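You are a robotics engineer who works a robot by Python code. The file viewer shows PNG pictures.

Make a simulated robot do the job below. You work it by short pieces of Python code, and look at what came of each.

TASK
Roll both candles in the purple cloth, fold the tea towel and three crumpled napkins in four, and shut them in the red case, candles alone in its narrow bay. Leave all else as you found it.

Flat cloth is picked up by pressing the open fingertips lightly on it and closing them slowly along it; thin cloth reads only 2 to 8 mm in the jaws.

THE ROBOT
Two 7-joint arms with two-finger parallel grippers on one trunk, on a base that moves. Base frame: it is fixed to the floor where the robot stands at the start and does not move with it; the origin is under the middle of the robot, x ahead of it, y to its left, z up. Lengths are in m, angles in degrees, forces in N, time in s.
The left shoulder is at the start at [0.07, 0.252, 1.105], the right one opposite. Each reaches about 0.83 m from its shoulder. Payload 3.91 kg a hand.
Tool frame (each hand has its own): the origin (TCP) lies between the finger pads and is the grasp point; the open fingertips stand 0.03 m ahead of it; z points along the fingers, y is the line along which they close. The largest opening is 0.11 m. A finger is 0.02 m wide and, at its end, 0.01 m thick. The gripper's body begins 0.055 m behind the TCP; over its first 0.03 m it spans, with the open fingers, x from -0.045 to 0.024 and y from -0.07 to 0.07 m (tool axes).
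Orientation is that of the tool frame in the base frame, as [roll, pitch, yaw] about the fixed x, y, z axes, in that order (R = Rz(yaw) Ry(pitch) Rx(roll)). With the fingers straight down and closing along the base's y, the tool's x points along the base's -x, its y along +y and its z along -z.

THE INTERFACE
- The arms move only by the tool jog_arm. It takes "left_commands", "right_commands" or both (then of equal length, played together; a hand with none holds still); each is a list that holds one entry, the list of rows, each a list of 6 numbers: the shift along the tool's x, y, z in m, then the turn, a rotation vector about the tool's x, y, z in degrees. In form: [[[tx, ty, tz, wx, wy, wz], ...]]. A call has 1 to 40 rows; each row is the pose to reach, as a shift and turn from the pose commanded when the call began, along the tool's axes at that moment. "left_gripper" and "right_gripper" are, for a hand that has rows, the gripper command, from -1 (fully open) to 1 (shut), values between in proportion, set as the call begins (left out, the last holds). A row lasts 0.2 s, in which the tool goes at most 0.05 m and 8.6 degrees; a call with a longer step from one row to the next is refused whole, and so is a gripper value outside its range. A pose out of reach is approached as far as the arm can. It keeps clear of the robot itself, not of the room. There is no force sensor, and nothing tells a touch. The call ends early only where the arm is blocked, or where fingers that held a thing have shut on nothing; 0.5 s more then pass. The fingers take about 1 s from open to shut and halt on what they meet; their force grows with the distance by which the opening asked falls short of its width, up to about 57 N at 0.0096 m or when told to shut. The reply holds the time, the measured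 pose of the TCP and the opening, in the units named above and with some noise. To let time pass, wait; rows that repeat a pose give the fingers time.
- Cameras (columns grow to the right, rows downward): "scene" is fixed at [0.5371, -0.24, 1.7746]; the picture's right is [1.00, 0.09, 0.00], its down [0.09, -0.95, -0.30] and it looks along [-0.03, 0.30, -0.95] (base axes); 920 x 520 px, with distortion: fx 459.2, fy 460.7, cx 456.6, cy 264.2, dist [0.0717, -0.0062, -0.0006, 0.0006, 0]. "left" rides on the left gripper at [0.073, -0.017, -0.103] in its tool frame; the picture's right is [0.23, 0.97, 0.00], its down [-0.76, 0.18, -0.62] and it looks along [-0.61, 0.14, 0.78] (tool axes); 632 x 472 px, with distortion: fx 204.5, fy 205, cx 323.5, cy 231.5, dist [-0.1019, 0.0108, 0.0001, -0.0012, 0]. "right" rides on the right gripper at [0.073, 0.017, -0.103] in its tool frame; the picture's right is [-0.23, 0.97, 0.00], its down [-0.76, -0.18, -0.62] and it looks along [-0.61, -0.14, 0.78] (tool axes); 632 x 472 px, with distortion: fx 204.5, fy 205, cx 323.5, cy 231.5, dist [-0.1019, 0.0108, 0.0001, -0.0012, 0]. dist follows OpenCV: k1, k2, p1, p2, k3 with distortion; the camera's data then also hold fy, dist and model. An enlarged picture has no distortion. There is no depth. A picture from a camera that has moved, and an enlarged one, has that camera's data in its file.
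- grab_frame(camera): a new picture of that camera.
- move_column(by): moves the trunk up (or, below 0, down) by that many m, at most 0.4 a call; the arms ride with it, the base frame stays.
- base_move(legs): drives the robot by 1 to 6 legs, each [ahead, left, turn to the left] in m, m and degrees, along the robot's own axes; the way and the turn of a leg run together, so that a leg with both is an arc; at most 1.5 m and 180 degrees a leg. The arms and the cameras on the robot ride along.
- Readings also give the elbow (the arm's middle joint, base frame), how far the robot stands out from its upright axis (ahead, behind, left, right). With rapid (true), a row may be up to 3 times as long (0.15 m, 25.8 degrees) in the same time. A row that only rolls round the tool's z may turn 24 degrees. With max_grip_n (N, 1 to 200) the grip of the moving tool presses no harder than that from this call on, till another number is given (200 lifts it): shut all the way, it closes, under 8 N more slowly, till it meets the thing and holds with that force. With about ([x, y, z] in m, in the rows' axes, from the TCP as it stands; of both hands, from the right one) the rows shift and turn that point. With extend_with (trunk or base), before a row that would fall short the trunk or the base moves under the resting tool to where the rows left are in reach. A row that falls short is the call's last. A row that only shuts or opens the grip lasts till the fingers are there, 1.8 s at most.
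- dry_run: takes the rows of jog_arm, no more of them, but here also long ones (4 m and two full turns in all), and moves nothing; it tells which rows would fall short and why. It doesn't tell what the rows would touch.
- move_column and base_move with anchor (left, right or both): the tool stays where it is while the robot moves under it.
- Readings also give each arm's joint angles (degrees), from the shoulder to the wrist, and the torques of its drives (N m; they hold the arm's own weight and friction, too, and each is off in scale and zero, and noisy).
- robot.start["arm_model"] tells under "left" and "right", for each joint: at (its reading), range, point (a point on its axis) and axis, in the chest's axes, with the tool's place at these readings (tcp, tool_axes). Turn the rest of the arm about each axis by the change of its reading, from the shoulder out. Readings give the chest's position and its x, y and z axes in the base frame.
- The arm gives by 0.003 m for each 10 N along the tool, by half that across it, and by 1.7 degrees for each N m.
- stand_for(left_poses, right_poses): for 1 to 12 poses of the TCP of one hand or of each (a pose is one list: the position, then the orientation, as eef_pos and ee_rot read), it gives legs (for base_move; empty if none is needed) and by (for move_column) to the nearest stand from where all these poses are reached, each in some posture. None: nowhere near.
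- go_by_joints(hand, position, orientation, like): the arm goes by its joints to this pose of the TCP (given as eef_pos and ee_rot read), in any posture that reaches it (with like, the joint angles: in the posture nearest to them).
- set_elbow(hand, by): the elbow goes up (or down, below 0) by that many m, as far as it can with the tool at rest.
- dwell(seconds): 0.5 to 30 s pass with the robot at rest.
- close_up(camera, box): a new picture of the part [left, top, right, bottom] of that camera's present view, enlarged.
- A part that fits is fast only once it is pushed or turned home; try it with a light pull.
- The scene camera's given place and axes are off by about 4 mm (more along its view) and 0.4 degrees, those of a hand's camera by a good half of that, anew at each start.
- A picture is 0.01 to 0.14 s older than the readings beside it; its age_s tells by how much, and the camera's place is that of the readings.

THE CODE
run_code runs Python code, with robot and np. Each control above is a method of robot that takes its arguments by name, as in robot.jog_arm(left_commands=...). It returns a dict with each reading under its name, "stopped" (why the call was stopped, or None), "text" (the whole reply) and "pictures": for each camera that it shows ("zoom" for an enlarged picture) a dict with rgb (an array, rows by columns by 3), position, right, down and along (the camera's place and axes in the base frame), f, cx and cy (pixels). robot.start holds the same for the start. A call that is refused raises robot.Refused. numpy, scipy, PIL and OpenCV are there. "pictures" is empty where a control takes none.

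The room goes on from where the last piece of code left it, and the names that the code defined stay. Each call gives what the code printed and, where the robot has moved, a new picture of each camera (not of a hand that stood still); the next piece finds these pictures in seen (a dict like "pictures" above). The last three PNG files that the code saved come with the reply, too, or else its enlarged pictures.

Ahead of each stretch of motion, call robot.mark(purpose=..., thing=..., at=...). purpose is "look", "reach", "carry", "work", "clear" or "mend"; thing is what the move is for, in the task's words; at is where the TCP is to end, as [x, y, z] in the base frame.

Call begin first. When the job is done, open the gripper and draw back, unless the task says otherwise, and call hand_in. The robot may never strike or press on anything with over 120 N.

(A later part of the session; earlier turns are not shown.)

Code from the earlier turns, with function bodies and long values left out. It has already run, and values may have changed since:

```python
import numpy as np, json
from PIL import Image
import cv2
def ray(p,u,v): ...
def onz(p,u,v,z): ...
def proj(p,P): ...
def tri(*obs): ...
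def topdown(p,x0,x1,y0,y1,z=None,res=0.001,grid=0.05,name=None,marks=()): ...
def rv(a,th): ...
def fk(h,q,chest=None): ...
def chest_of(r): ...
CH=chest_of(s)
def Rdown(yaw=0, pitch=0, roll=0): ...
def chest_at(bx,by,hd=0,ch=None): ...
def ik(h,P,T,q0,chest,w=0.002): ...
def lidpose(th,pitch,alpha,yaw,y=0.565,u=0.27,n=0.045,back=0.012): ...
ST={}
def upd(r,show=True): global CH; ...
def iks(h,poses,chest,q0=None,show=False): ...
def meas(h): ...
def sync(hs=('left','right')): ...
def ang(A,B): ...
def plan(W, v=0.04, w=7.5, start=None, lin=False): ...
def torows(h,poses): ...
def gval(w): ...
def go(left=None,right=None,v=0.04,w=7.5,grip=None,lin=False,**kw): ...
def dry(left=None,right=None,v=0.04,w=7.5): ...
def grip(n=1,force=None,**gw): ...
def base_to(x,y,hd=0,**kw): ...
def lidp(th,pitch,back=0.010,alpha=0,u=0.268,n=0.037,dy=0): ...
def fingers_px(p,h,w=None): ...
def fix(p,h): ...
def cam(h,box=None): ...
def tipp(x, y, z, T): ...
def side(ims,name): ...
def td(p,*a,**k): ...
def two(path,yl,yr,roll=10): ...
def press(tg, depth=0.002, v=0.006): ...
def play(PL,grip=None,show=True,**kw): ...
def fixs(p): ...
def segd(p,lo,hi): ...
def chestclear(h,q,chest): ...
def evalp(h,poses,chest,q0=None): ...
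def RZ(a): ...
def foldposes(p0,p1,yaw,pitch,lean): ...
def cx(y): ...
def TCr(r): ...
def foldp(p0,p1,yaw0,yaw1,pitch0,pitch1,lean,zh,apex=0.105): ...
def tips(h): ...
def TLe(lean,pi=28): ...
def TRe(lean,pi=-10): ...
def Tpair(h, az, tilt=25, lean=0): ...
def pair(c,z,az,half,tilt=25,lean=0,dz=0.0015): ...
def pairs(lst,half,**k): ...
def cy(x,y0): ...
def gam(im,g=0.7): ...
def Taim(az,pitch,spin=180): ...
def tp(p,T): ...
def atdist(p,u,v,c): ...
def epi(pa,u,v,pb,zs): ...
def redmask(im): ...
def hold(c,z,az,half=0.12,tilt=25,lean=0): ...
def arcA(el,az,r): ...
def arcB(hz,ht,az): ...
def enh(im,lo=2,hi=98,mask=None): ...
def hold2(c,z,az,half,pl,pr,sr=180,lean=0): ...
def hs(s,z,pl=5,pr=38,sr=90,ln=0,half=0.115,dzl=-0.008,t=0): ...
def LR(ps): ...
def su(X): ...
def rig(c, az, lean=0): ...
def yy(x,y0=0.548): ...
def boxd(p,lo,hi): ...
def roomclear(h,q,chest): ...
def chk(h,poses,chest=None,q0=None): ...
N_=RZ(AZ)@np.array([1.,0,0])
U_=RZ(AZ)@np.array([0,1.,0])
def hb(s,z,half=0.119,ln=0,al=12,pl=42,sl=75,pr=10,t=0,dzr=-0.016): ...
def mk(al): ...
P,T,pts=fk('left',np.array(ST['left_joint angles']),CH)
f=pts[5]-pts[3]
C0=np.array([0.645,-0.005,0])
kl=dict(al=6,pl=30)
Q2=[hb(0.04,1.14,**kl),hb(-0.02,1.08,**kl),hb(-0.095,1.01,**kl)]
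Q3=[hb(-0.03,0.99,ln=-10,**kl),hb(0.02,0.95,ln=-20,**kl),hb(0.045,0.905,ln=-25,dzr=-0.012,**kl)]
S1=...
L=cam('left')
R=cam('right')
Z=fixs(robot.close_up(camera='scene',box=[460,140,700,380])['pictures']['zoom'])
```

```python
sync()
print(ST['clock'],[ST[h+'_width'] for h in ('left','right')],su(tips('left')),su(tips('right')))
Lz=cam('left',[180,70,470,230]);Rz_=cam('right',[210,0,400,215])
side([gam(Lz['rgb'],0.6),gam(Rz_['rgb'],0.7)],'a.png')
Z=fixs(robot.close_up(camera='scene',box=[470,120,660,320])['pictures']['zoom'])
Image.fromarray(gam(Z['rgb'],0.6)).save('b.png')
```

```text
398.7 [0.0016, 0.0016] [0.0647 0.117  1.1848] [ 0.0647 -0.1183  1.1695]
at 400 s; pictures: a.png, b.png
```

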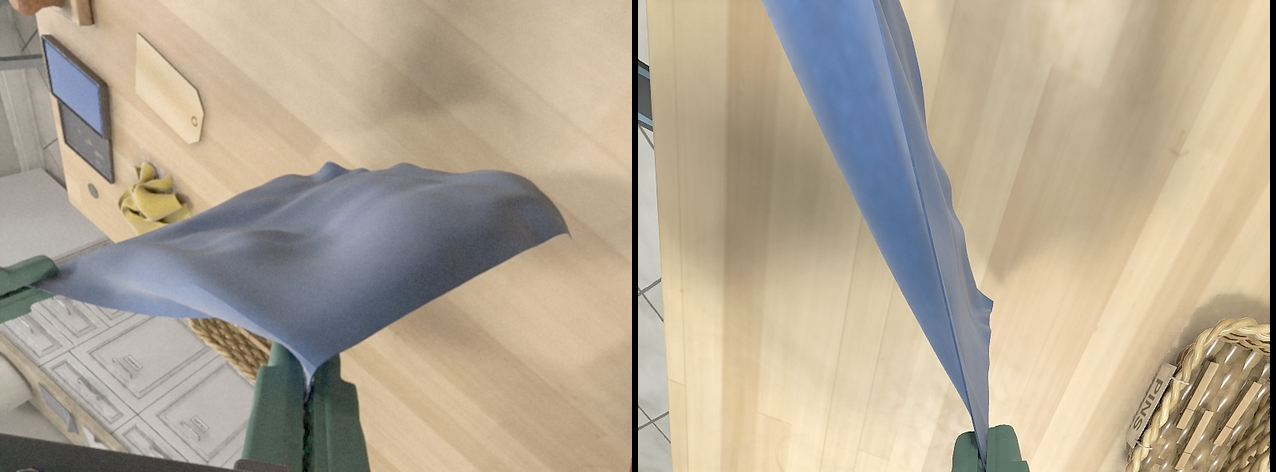

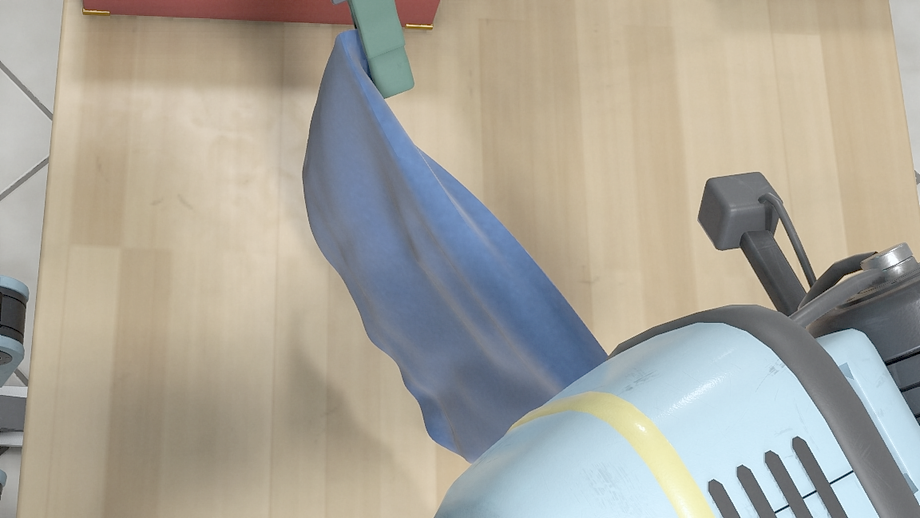

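```python
for l,z in (((571,237),(303,178)),((500,171),(322,248)),((405,164),(371,341)),((330,162),(431,437))):
    X,e=tri((Lz,*l),(Z,*z));print(su(X),e)
X,e=tri((Lz,300,175),(Rz_,355,301));print('right corner?',su(X),e)
X,e=tri((Lz,190,290),(Z,415,148));print('top edge',su(X),e)
o,d=ray(Lz,571,237)
for t in (0.32,0.35,0.38): X=o+t*d;print(su(X),np.linalg.norm(X-tips('left')).round(3),proj(Z,X).round())
o,d=ray(Rz_,355,301)
for t in (0.34,0.37,0.40): X=o+t*d;print(su(X),np.linalg.norm(X-tips('right')).round(3),proj(Lz,X).round())
```

```text
[0.077  0.1762 0.9653] [0.01, 0.01]
[0.0501 0.122  0.9601] [0.0006, 0.0006]
[0.0472 0.046  0.9456] [0.0021, 0.0021]
[ 0.0483 -0.0348  0.9318] [0.0021, 0.0021]
right corner? [ 0.0638 -0.0637  0.9403] [0.005, 0.005]
top edge [0.0434 0.0727 1.195 ] [0.0027, 0.0027]
[0.0832 0.1766 0.978 ] 0.216 [[323. 158.]]
[0.0928 0.1743 0.9496] 0.244 [[331. 172.]]
[0.1023 0.1719 0.9213] 0.272 [[339. 186.]]
[ 0.0699 -0.0626  0.9724] 0.205 [[284. 197.]]
[ 0.0687 -0.0621  0.9424] 0.234 [[303. 187.]]
[ 0.0674 -0.0616  0.9125] 0.263 [[320. 177.]]
at 400 s; pictures: none, as the robot has not moved
```

```python
kl=dict(al=12,pl=56,sl=62,half=0.122,dzr=-0.014)
W=[hb(0.075,1.165,**kl)]
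robot.mark(purpose='work',thing='blue napkin, first fold',at=hb(0.045,0.905)[0][0].round(3).tolist())
print(chk('left',[W[0][0]]))
if dry(**LR(W)):
    go(**LR(W),v=0.02,w=6,max_grip_n=45);robot.dwell(seconds=0.8)
Lz=cam('left',[150,40,500,260]);Rz_=cam('right',[210,0,400,215])
side([gam(Lz['rgb'],0.6),gam(Rz_['rgb'],0.7)],'a.png')
Z=fixs(robot.close_up(camera='scene',box=[470,120,660,320])['pictures']['zoom'])
Image.fromarray(gam(Z['rgb'],0.6)).save('b.png')
```

```text
({}, array([ 132.,   41., -108.,  138., -131.,   49.,  -40.]), array([0.48, 0.56, 1.35]))
dry 4 rows: every row is in reach
left at [0.6176 0.1543 1.1825] err [ 0.0021 -0.0001  0.0007] 0.4 deg w 0.0016 q [ 140.   39. -115.  137. -133.   44.  -34.] rows 4
right at [ 0.7794 -0.0618  1.1808] err [-0.001   0.002   0.0003] 0.8 deg w 0.0016 q [ 132.   20. -122.   60.  -46.   87.  -95.] rows 4
at 403 s; pictures: scene, right, left, a.png, b.png
```

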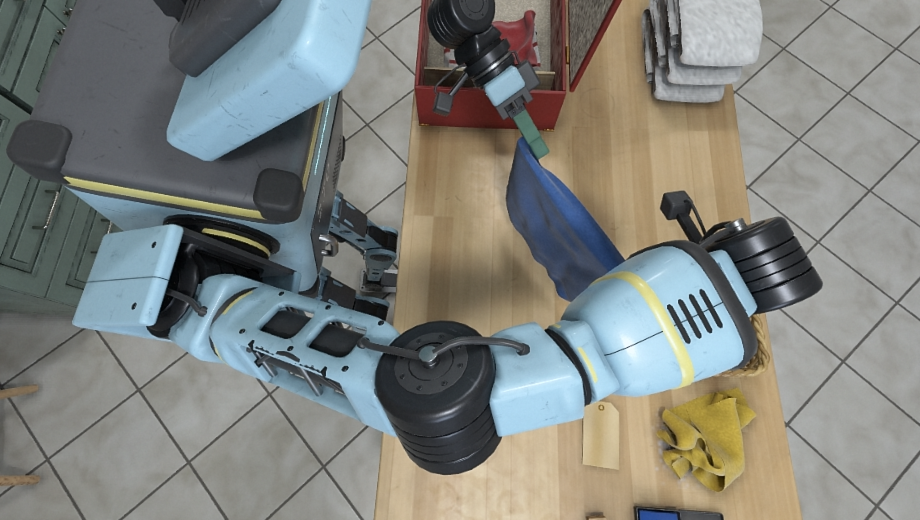

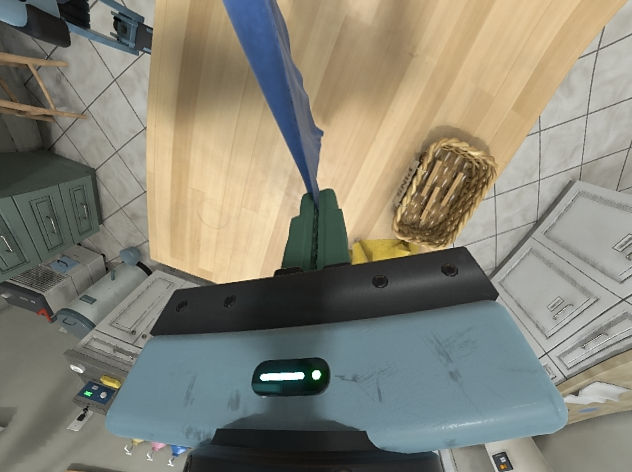

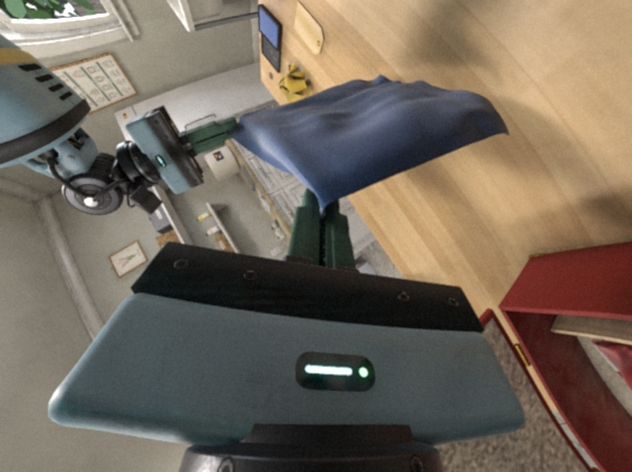

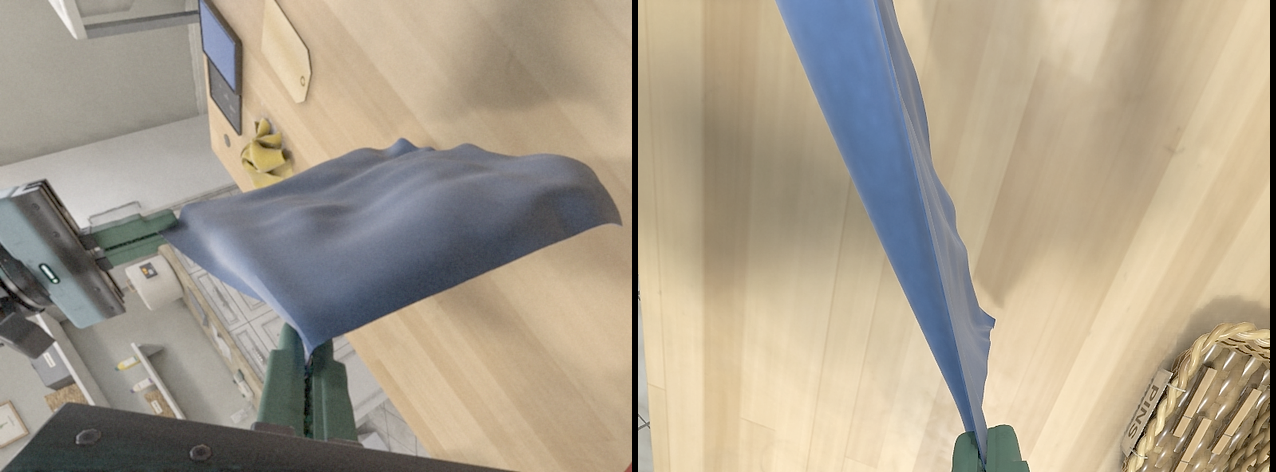

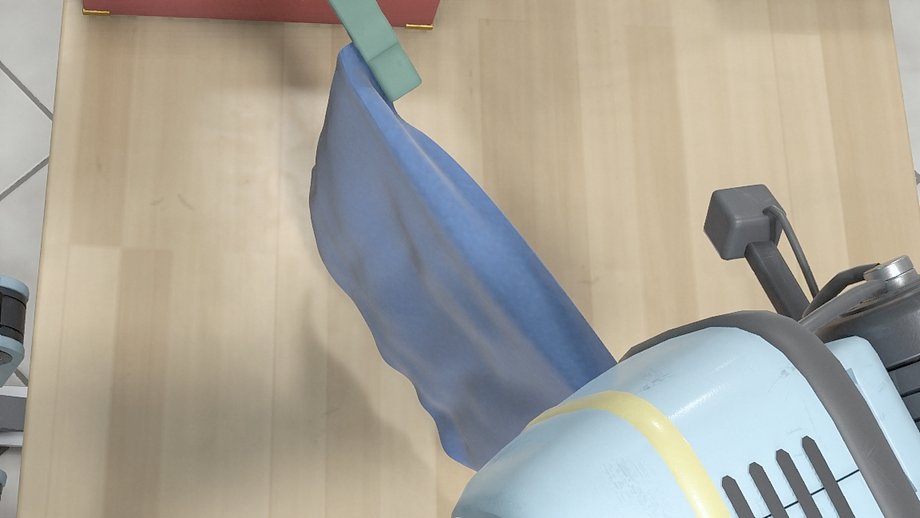

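```python
def kb(pl,al=10,dzr=0.008): return dict(al=al,pl=pl,sl=68,half=0.1205,dzr=dzr)
Q2=[hb(0.068,1.13,**kb(52)),hb(0.045,1.109,**kb(48)),hb(0.0,1.092,**kb(42)),hb(-0.05,1.056,**kb(35,8,0.004)),hb(-0.10,1.008,**kb(28,6,0.0))]
print(chk('left',[p[0] for p in Q2]))
if dry(**LR(Q2)): go(**LR(Q2),v=[0.016,0.02,0.024,0.024,0.024],max_grip_n=45)
L=cam('left');R=cam('right')
side([gam(L['rgb'],0.7),gam(R['rgb'],0.7)],'a.png')
Z=fixs(robot.close_up(camera='scene',box=[420,170,660,400])['pictures']['zoom'])
Image.fromarray(gam(Z['rgb'],0.6)).save('b.png')
```

```text
({}, array([ 127.,    2., -112.,  132., -118.,   56.,  -18.]), array([0.55, 0.35, 1.36]))
dry 7 rows: every row is in reach
left at [0.4846 0.0446 1.0358] err [0.0008 0.0004 0.0013] 0.6 deg w 0.0016 q [ 128.    2. -113.  132. -118.   56.  -18.] rows 12
right at [ 0.6379 -0.1646  1.0362] err [-0.0001  0.0009 -0.0013] 0.3 deg w 0.0016 q [ 128.   53. -124.  108.  -70.   71.  -81.] rows 12
at 406 s; pictures: scene, right, left, a.png, b.png
```

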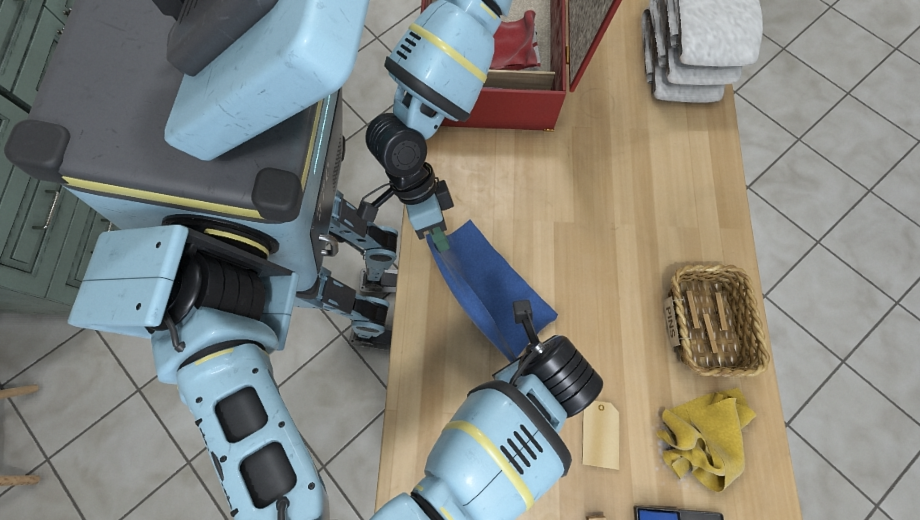

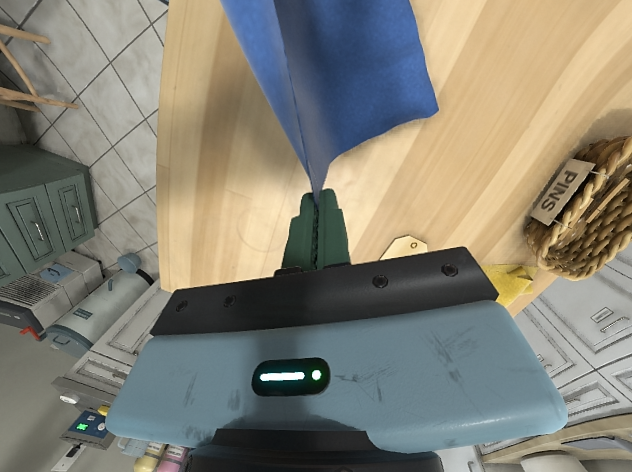

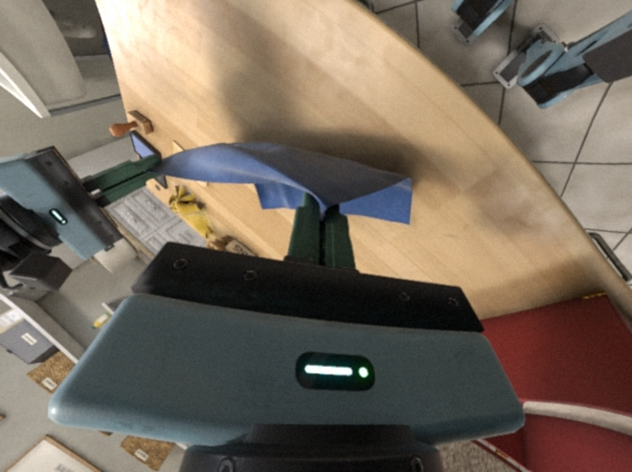

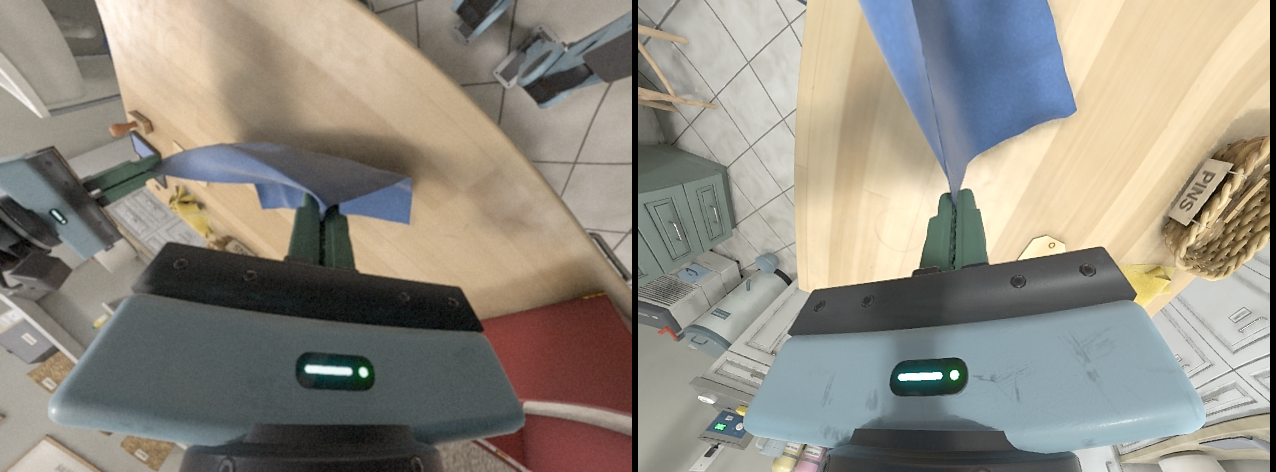

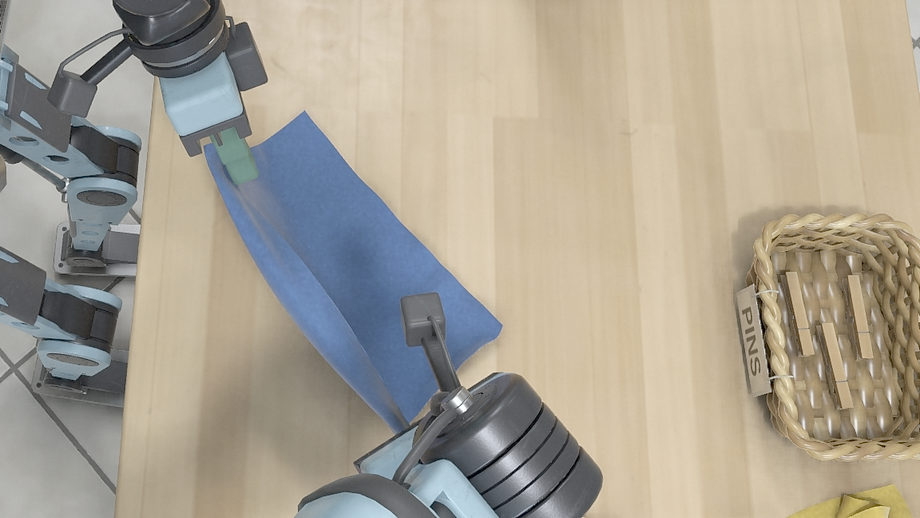

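```python
print('left corner',su(onz(L,409,224,0.881)),su(onz(Z,304,111,0.881)))
print('right corner',su(onz(R,438,110,0.883)),su(onz(R,431,118,0.883)),su(onz(Z,502,325,0.881)),su(onz(Z,497,337,0.881)))
print('mid',su(onz(Z,400,222,0.881)),su(onz(R,408,0,0.883)))
print('left side',su(onz(L,411,180,0.885)),su(onz(Z,262,146,0.881)),'right side',su(onz(R,345,152,0.883)))
print(su(tips('left')),su(tips('right')))
```

```text
left corner [-0.001   0.1829  0.881 ] [-0.0015  0.1845  0.881 ]
right corner [ 0.0438 -0.0781  0.883 ] [ 0.0351 -0.0855  0.883 ] [ 0.0416 -0.0757  0.881 ] [ 0.0318 -0.0822  0.881 ]
mid [0.0163 0.0484 0.881 ] [0.0201 0.0341 0.883 ]
left side [-0.067  0.172  0.885] [-0.0527  0.1746  0.881 ] right side [-0.0718 -0.1048  0.883 ]
[-0.0989  0.1204  1.0093] [-0.0996 -0.1197  1.0067]
at 406 s; pictures: none, as the robot has not moved
```

```python
M=C0+0.021*N_+0.05*U_;AZ=45.3;N_=RZ(AZ)@np.array([1.,0,0]);U_=RZ(AZ)@np.array([0,1.,0]);C0=M
def hc(l,r,pl,ln,al=5,sl=75,pr=10):
    return tp(C0+l[0]*N_+l[1]*U_+[0,0,l[2]],Taim(AZ-90+al,pl,sl)),tp(C0+r[0]*N_+r[1]*U_+[0,0,r[2]],rv(U_,-np.radians(ln))@Taim(AZ+90,pr))
Q3=[hc((-0.075,0.105,0.988),(-0.10,-0.134,0.982),30,-8,0),hc((-0.04,0.116,0.948),(-0.056,-0.124,0.938),34,-18,2),hc((-0.015,0.1205,0.901),(-0.028,-0.1195,0.893),38,-28,3)]
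print(chk('left',[p[0] for p in Q3]),chk('right',[p[1] for p in Q3]))
if dry(**LR(Q3)): go(**LR(Q3),v=0.022,max_grip_n=45)
L=cam('left');R=cam('right')
side([gam(L['rgb'],0.7),gam(R['rgb'],0.7)],'a.png')
Z=fixs(robot.close_up(camera='scene',box=[410,170,640,390])['pictures']['zoom'])
Image.fromarray(gam(Z['rgb'],0.6)).save('b.png')
```

```text
({'lid': 0.074, 'table': 0.055}, array([ 107.,   18., -130.,  136., -161.,   63.,   -2.]), array([0.56, 0.44, 1.23])) ({'table': 0.055}, array([ 103.,    9., -124.,   54.,  -61.,   91.,  -95.]), array([ 0.57, -0.17,  1.22]))
dry 6 rows: every row is in reach
left at [0.5219 0.1362 0.9256] err [-0.0007  0.002   0.001 ] 0.6 deg w 0.0016 q [ 104.   20. -128.  136. -160.   65.   -6.] rows 9
right at [ 0.7121 -0.0499  0.919 ] err [ 0.0008  0.0001 -0.0001] 0.2 deg w 0.0016 q [ 103.    9. -124.   54.  -61.   91.  -95.] rows 9
at 408 s; pictures: scene, right, left, a.png, b.png
```

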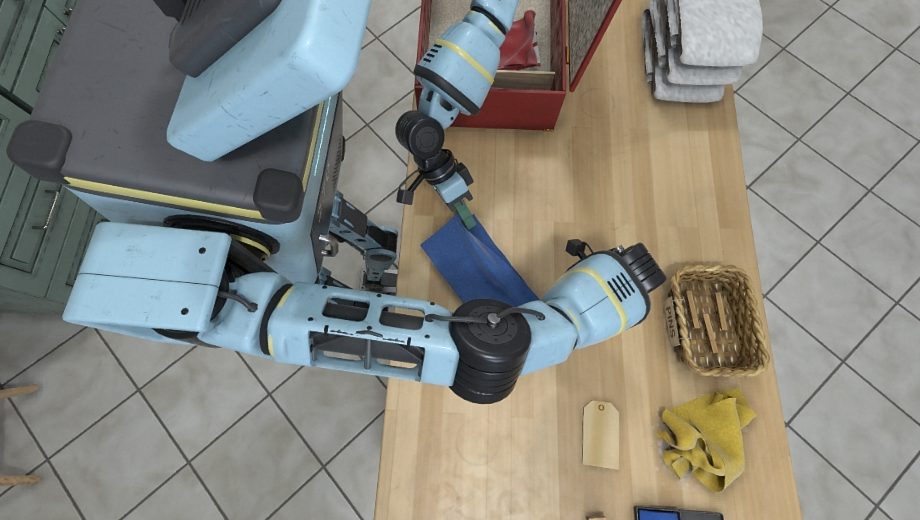

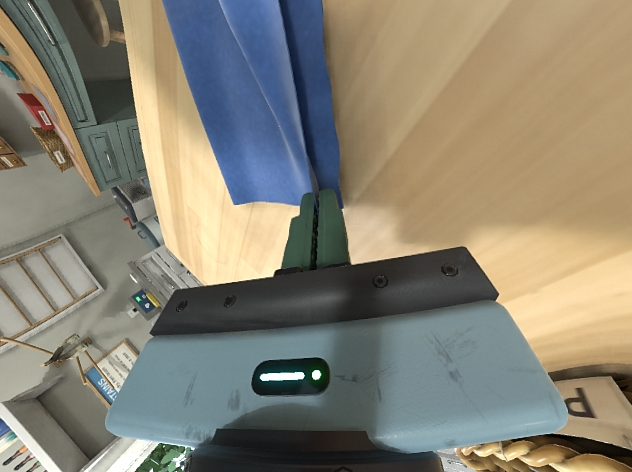

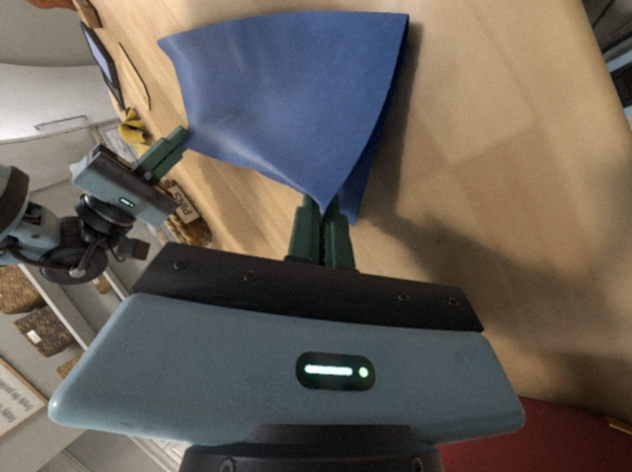

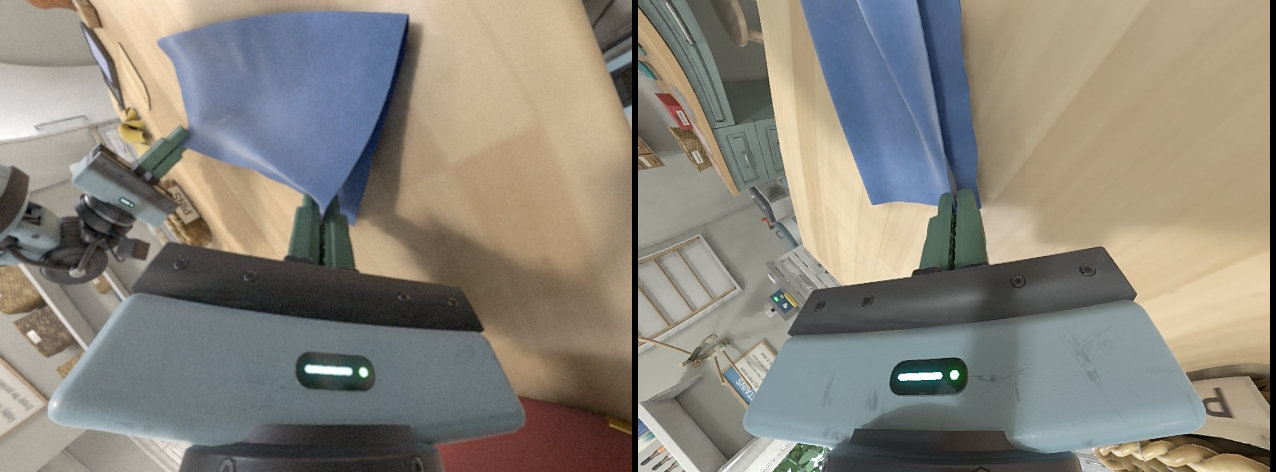

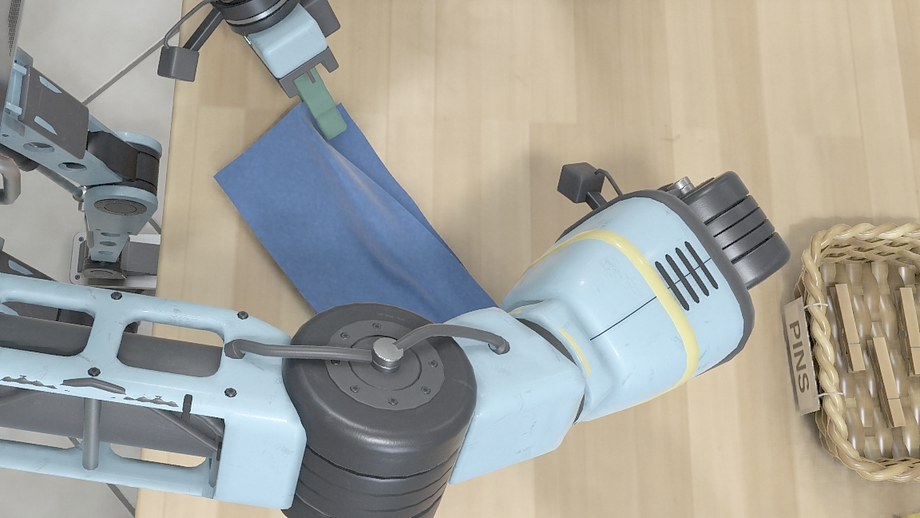

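```python
robot.mark(purpose='clear',thing='blue napkin, first fold',at=hc((-0.01,0.155,0.94),(-0.02,-0.155,0.93),38,-30,3)[0][0].round(3).tolist())
go(**LR([hc((-0.010,0.120,0.898),(-0.023,-0.119,0.892),38,-30,3)]),v=0.01,show=False)
grip(left=0.014,right=0.014,force=200)
O=[hc((-0.004,0.142,0.908),(-0.022,-0.14,0.896),38,-30,3),hc((0.01,0.15,0.945),(-0.025,-0.15,0.935),34,-24,-5)]
if dry(**LR(O)): go(**LR(O),v=[0.015,0.03])
AZ2=AZ-90;c2=(C0-0.065*N_)[:2]
mid=(tp(C0+0.0*N_+0.085*U_+[0,0,0.96],Taim(-95,26,130)),tp(C0-0.07*N_-0.10*U_+[0,0,0.96],Taim(100,12,168)))
seq=[mid,pair(c2,0.93,AZ2,0.045,tilt=30),pair(c2,0.882,AZ2,0.035,tilt=30),pair(c2,1.05,AZ2,0.035,tilt=30)]
for h,i in (('left',0),('right',1)): print(iks(h,[p[i] for p in seq],CH,show=True))
dry(**LR(seq))
L=cam('left');R=cam('right')
side([gam(L['rgb'],0.7),gam(R['rgb'],0.7)],'a.png')
```

```text
left at [0.5238 0.1396 0.9227] err [-0.0027  0.0022  0.0011] 0.7 deg w 0.0138 q [ 103.   22. -127.  136. -160.   64.   -8.] rows 1
right at [ 0.7174 -0.0476  0.9172] err [ 0.0023 -0.0022 -0.0004] 0.6 deg w 0.0135 q [ 101.    6. -124.   48.  -61.   94.  -96.] rows 1
dry 2 rows: every row is in reach
left at [0.5197 0.1753 0.9706] err [-0.0025  0.0021  0.0007] 0.6 deg w 0.0138 q [ 111.   34. -123.  143. -146.   56.  -26.] rows 4
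right at [ 0.7358 -0.0724  0.9613] err [ 0.002  -0.0018 -0.0007] 0.4 deg w 0.0138 q [ 107.   13. -122.   55.  -62.   92.  -98.] rows 4
    [0.573 0.121 0.987] e 0.000 a 0 [ 103.   30. -104.  117.  -93.   52.  -59.] elbow [0.54 0.5  1.23]
    [0.629 0.044 0.961] e 0.000 a 0 [ 94.   9. -95.  78. -69.  70. -72.] elbow [0.56 0.39 1.18]
    [0.622 0.037 0.913] e 0.000 a 0 [ 89.   7. -98.  75. -72.  67. -74.] elbow [0.56 0.37 1.15]
    [0.622 0.037 1.081] e 0.000 a 0 [104.  10. -89.  82. -62.  77. -65.] elbow [0.57 0.39 1.24]
(array([0.    , 0.0165]), array([104.2703,   9.7151, -89.2226,  82.1992, -62.4801,  77.3227, -64.8128]))
    [ 0.656 -0.078  0.989] e 0.000 a 0 [ 120.   42. -122.  106.  -74.   58.  -33.] elbow [ 0.49 -0.35  1.29]
    [ 0.545 -0.041  0.962] e 0.000 a 0 [  94.   58. -105.  142. -135.   58.   49.] elbow [ 0.43 -0.41  1.19]
    [ 0.552 -0.034  0.914] e 0.000 a 0 [  87.   54. -107.  136. -143.   55.   51.] elbow [ 0.44 -0.39  1.17]
    [ 0.552 -0.034  1.082] e 0.007 a 2 [ 106.   57.  -90.  142. -105.   68.   43.] elbow [ 0.44 -0.4   1.25]
(array([0.0067, 1.7213]), array([ 106.3813,   56.8918,  -89.6764,  142.    , -105.1979,   67.9772,   42.8435]))
dry 20 rows: every row is in reach
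at 411 s; pictures: scene, right, left, a.png
```

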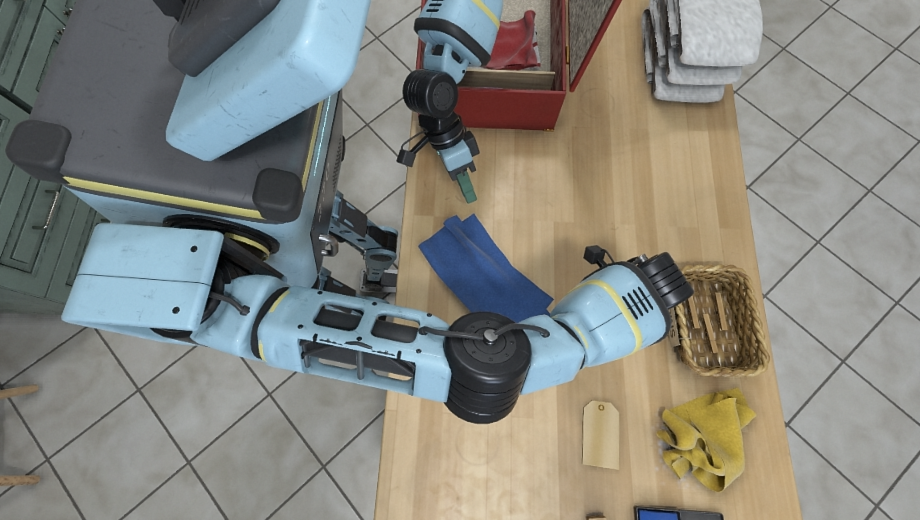

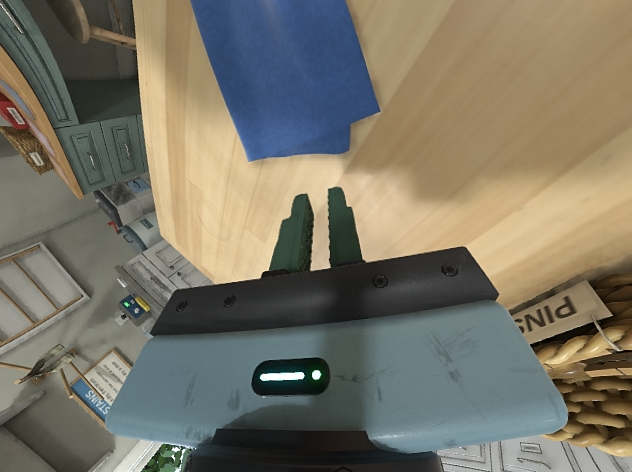

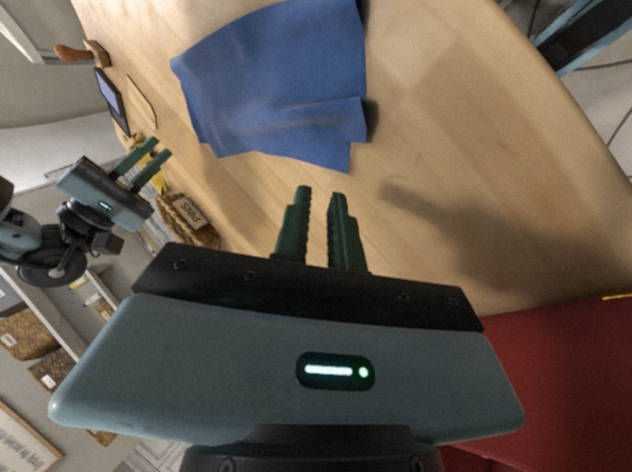

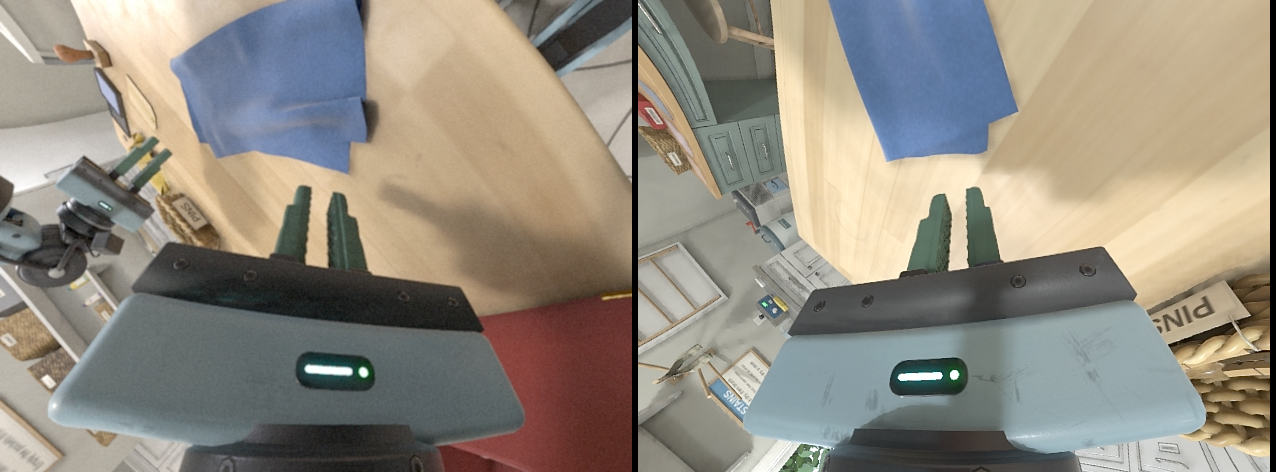

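```python
H=pair(c2,0.93,AZ2,0.042,tilt=30)
robot.mark(purpose='reach',thing='blue napkin, middle of the strip',at=pair(c2,0.882,AZ2,0.035,tilt=30)[0][0].round(3).tolist())
if dry(**LR([mid,H])): go(**LR([mid,H]),w=8.4,grip={'left':0.056,'right':0.056},max_grip_n=200)
L=cam('left');R=cam('right')
side([gam(L['rgb'],0.7),gam(R['rgb'],0.7)],'a.png')
side([gam(td(L,0.43,0.76,-0.16,0.17,z=0.883,res=0.0006),0.6),gam(td(R,0.43,0.76,-0.16,0.17,z=0.884,res=0.0006),0.7)],'b.png')
```

```text
dry 14 rows: every row is in reach
left at [0.6247 0.0443 0.9603] err [-0.0023  0.0022 -0.0007] 0.5 deg w 0.0564 q [ 103.    7. -109.   78.  -56.   61.  -76.] rows 13
right at [ 0.5486 -0.0403  0.9612] err [ 0.0018 -0.0014 -0.0013] 0.4 deg w 0.0562 q [ 106.   54. -120.  141. -137.   53.   57.] rows 13
at 414 s; pictures: scene, right, left, a.png, b.png
```

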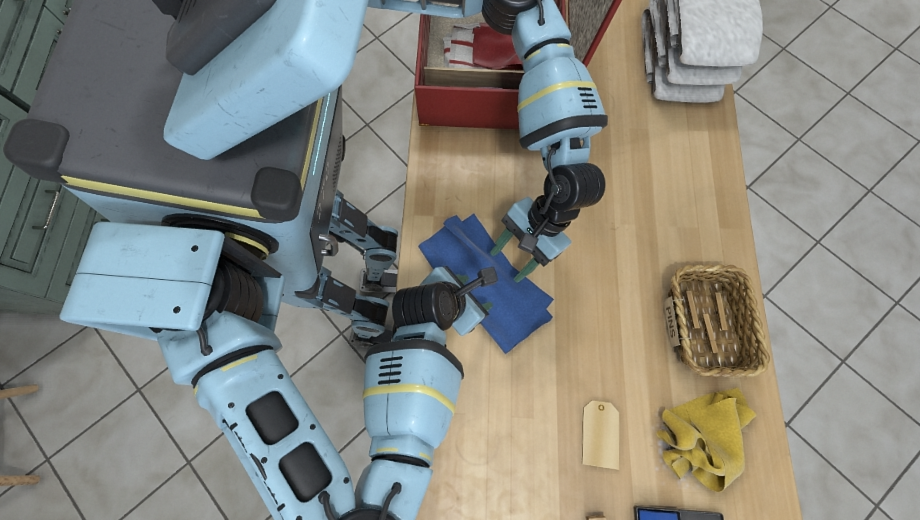

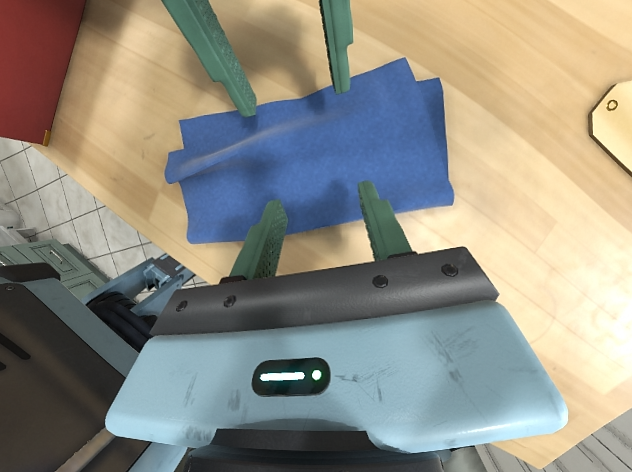

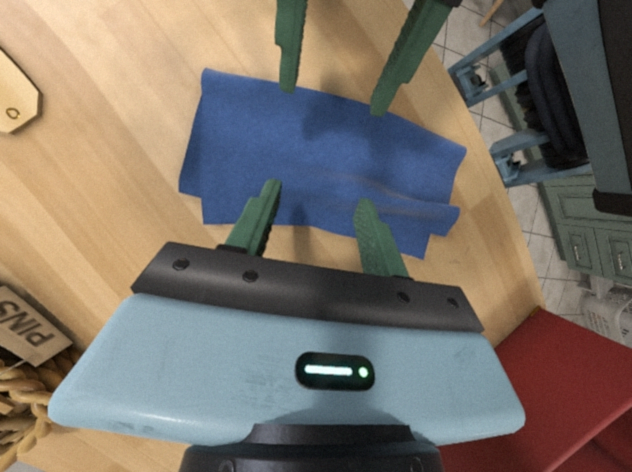

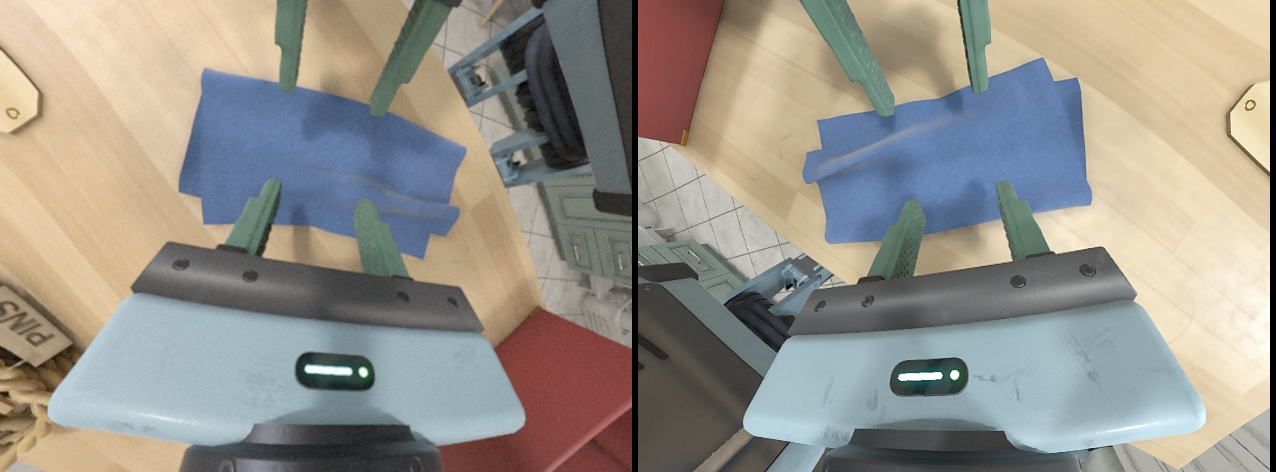

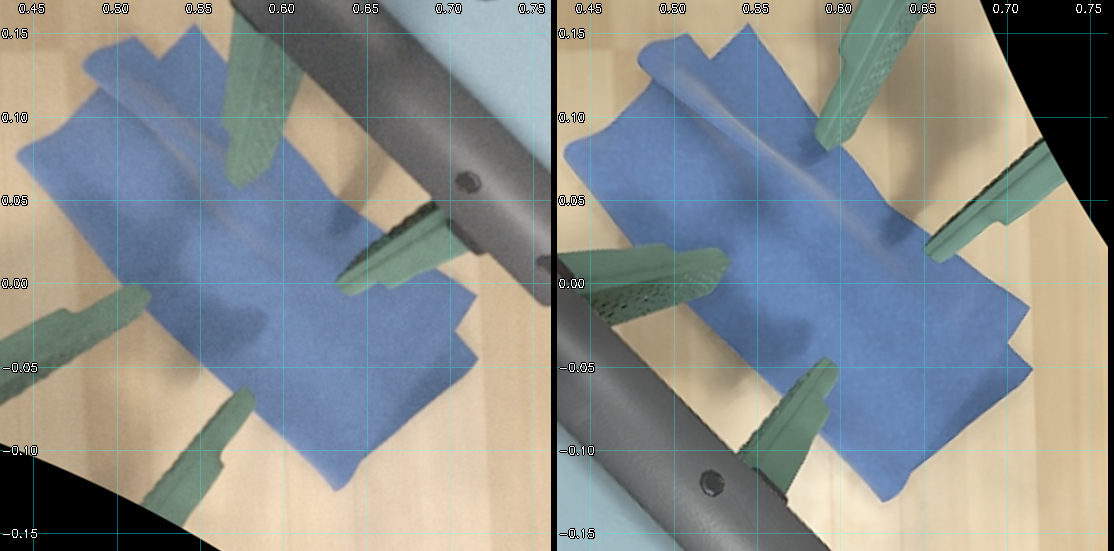

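```python
def tdsu(p,s0,s1,u0,u1,z=0.883,res=0.0004,grid=0.02):
    # top view in the fold's own axes: u to the left, s up
    uu,ss=np.meshgrid(np.arange(u1,u0,-res),np.arange(s1,s0,-res))
    X=C0[None,None]+ss[...,None]*N_+uu[...,None]*U_;X[...,2]=z
    uv=proj(p,X.reshape(-1,3)).reshape(*uu.shape,2).astype(np.float32)
    im=cv2.remap(p['rgb'],uv[...,0],uv[...,1],cv2.INTER_LINEAR)
    return im,(s0,s1,u0,u1,res,grid)
def gridsu(im,g):
    s0,s1,u0,u1,res,grid=g;im=im.copy()
    for v in np.arange(np.ceil(u0/grid)*grid,u1,grid):
        c=int((u1-v)/res);cv2.line(im,(c,0),(c,8),(255,255,0),1);cv2.putText(im,'%.0f'%(v*100),(c-8,20),0,0.4,(255,255,0),1)
    for v in np.arange(np.ceil(s0/grid)*grid,s1,grid):
        c=int((s1-v)/res);cv2.line(im,(0,c),(8,c),(255,255,0),1);cv2.putText(im,'%.0f'%(v*100),(10,c+4),0,0.4,(255,255,0),1)
    return im
def stretch(im,lo,hi): 
    v=im.astype(float).sum(2)/3;return np.repeat((np.clip((v-lo)/(hi-lo),0,1)*255)[...,None],3,2).astype(np.uint8)
Rz_=cam('right',[150,40,470,260]);Z=fixs(robot.close_up(camera='scene',box=[410,200,570,360])['pictures']['zoom'])
a,g=tdsu(Rz_,-0.16,0.04,-0.17,0.19);b,g=tdsu(Z,-0.16,0.04,-0.17,0.19)
Image.fromarray(np.vstack([gridsu(stretch(a,65,135),g),gridsu(stretch(b,50,120),g)])).save('a.png')
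```

```text
at 414 s; pictures: a.png
```

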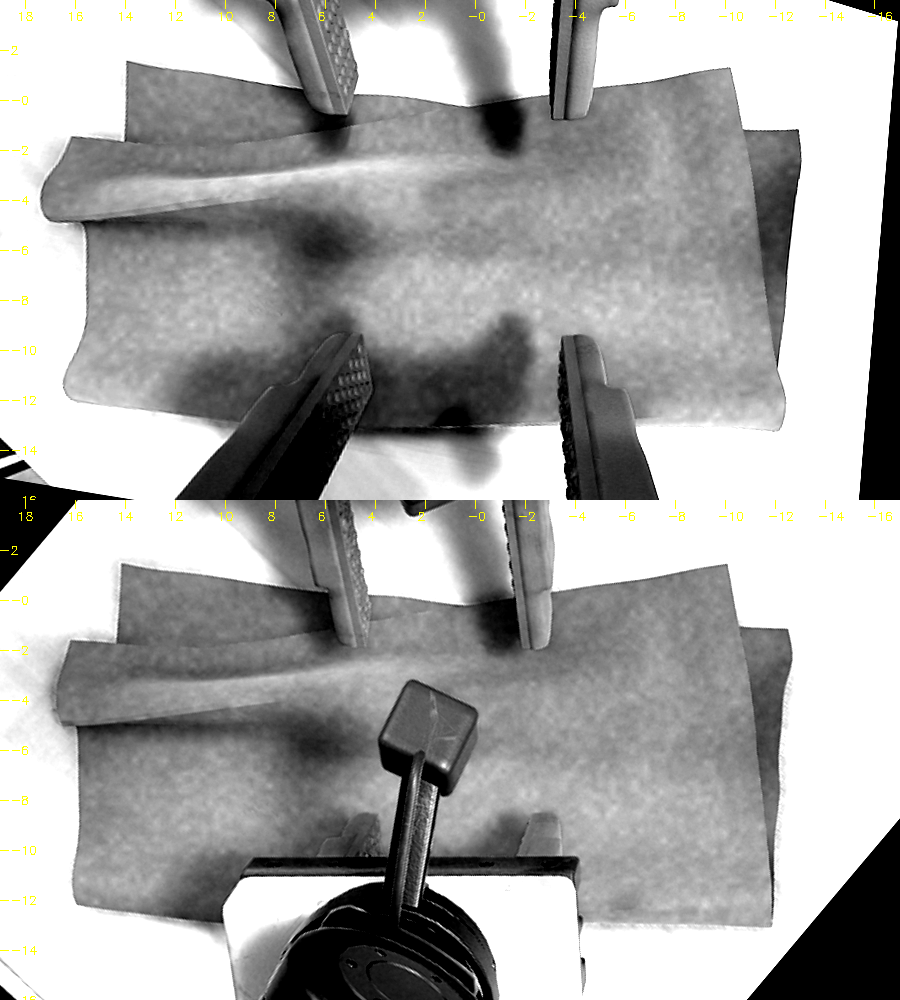

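```python
pl=C0-0.028*N_+0.018*U_;pr=C0-0.105*N_+0.018*U_
ZH={'left':0.8805,'right':0.8835}
Tl2,Tr2=Tpair('left',AZ2,30),Tpair('right',AZ2,30)
if dry(left=[tipp(pl[0],pl[1],0.88,Tl2)],right=[tipp(pr[0],pr[1],0.882,Tr2)]):
    press({'left':(pl[0],pl[1],Tl2),'right':(pr[0],pr[1],Tr2)},0.002)
    grip(left=0,right=0,force=7)
L=cam('left');R=cam('right')
side([gam(L['rgb'],0.7),gam(R['rgb'],0.7)],'c.png')
a,g=tdsu(R,-0.16,0.04,-0.17,0.19);Z=fixs(robot.close_up(camera='scene',box=[410,200,570,360])['pictures']['zoom']);b,g=tdsu(Z,-0.16,0.04,-0.17,0.19)
Image.fromarray(np.vstack([gridsu(stretch(a,55,135),g),gridsu(stretch(b,50,120),g)])).save('a.png')
```

```text
dry 2 rows: every row is in reach
give {'left': np.float64(0.0005), 'right': np.float64(0.0001)}
give {'left': np.float64(0.0023), 'right': np.float64(0.002)}
left tips [0.5975 0.0432 0.8838] low corner z 0.8788
right tips [ 0.5479 -0.0155  0.8867] low corner z 0.8816
left at [0.608  0.0538 0.9096] err [-0.0027  0.0026  0.0021] 0.2 deg w 0.0111 q [  99.    8. -113.   80.  -58.   55.  -77.] rows 1
right at [ 0.5369 -0.025   0.9125] err [ 0.0015 -0.0002  0.002 ] 0.5 deg w 0.0122 q [  96.   50. -120.  138. -149.   54.   62.] rows 1
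at 420 s; pictures: scene, right, left, c.png, a.png
```

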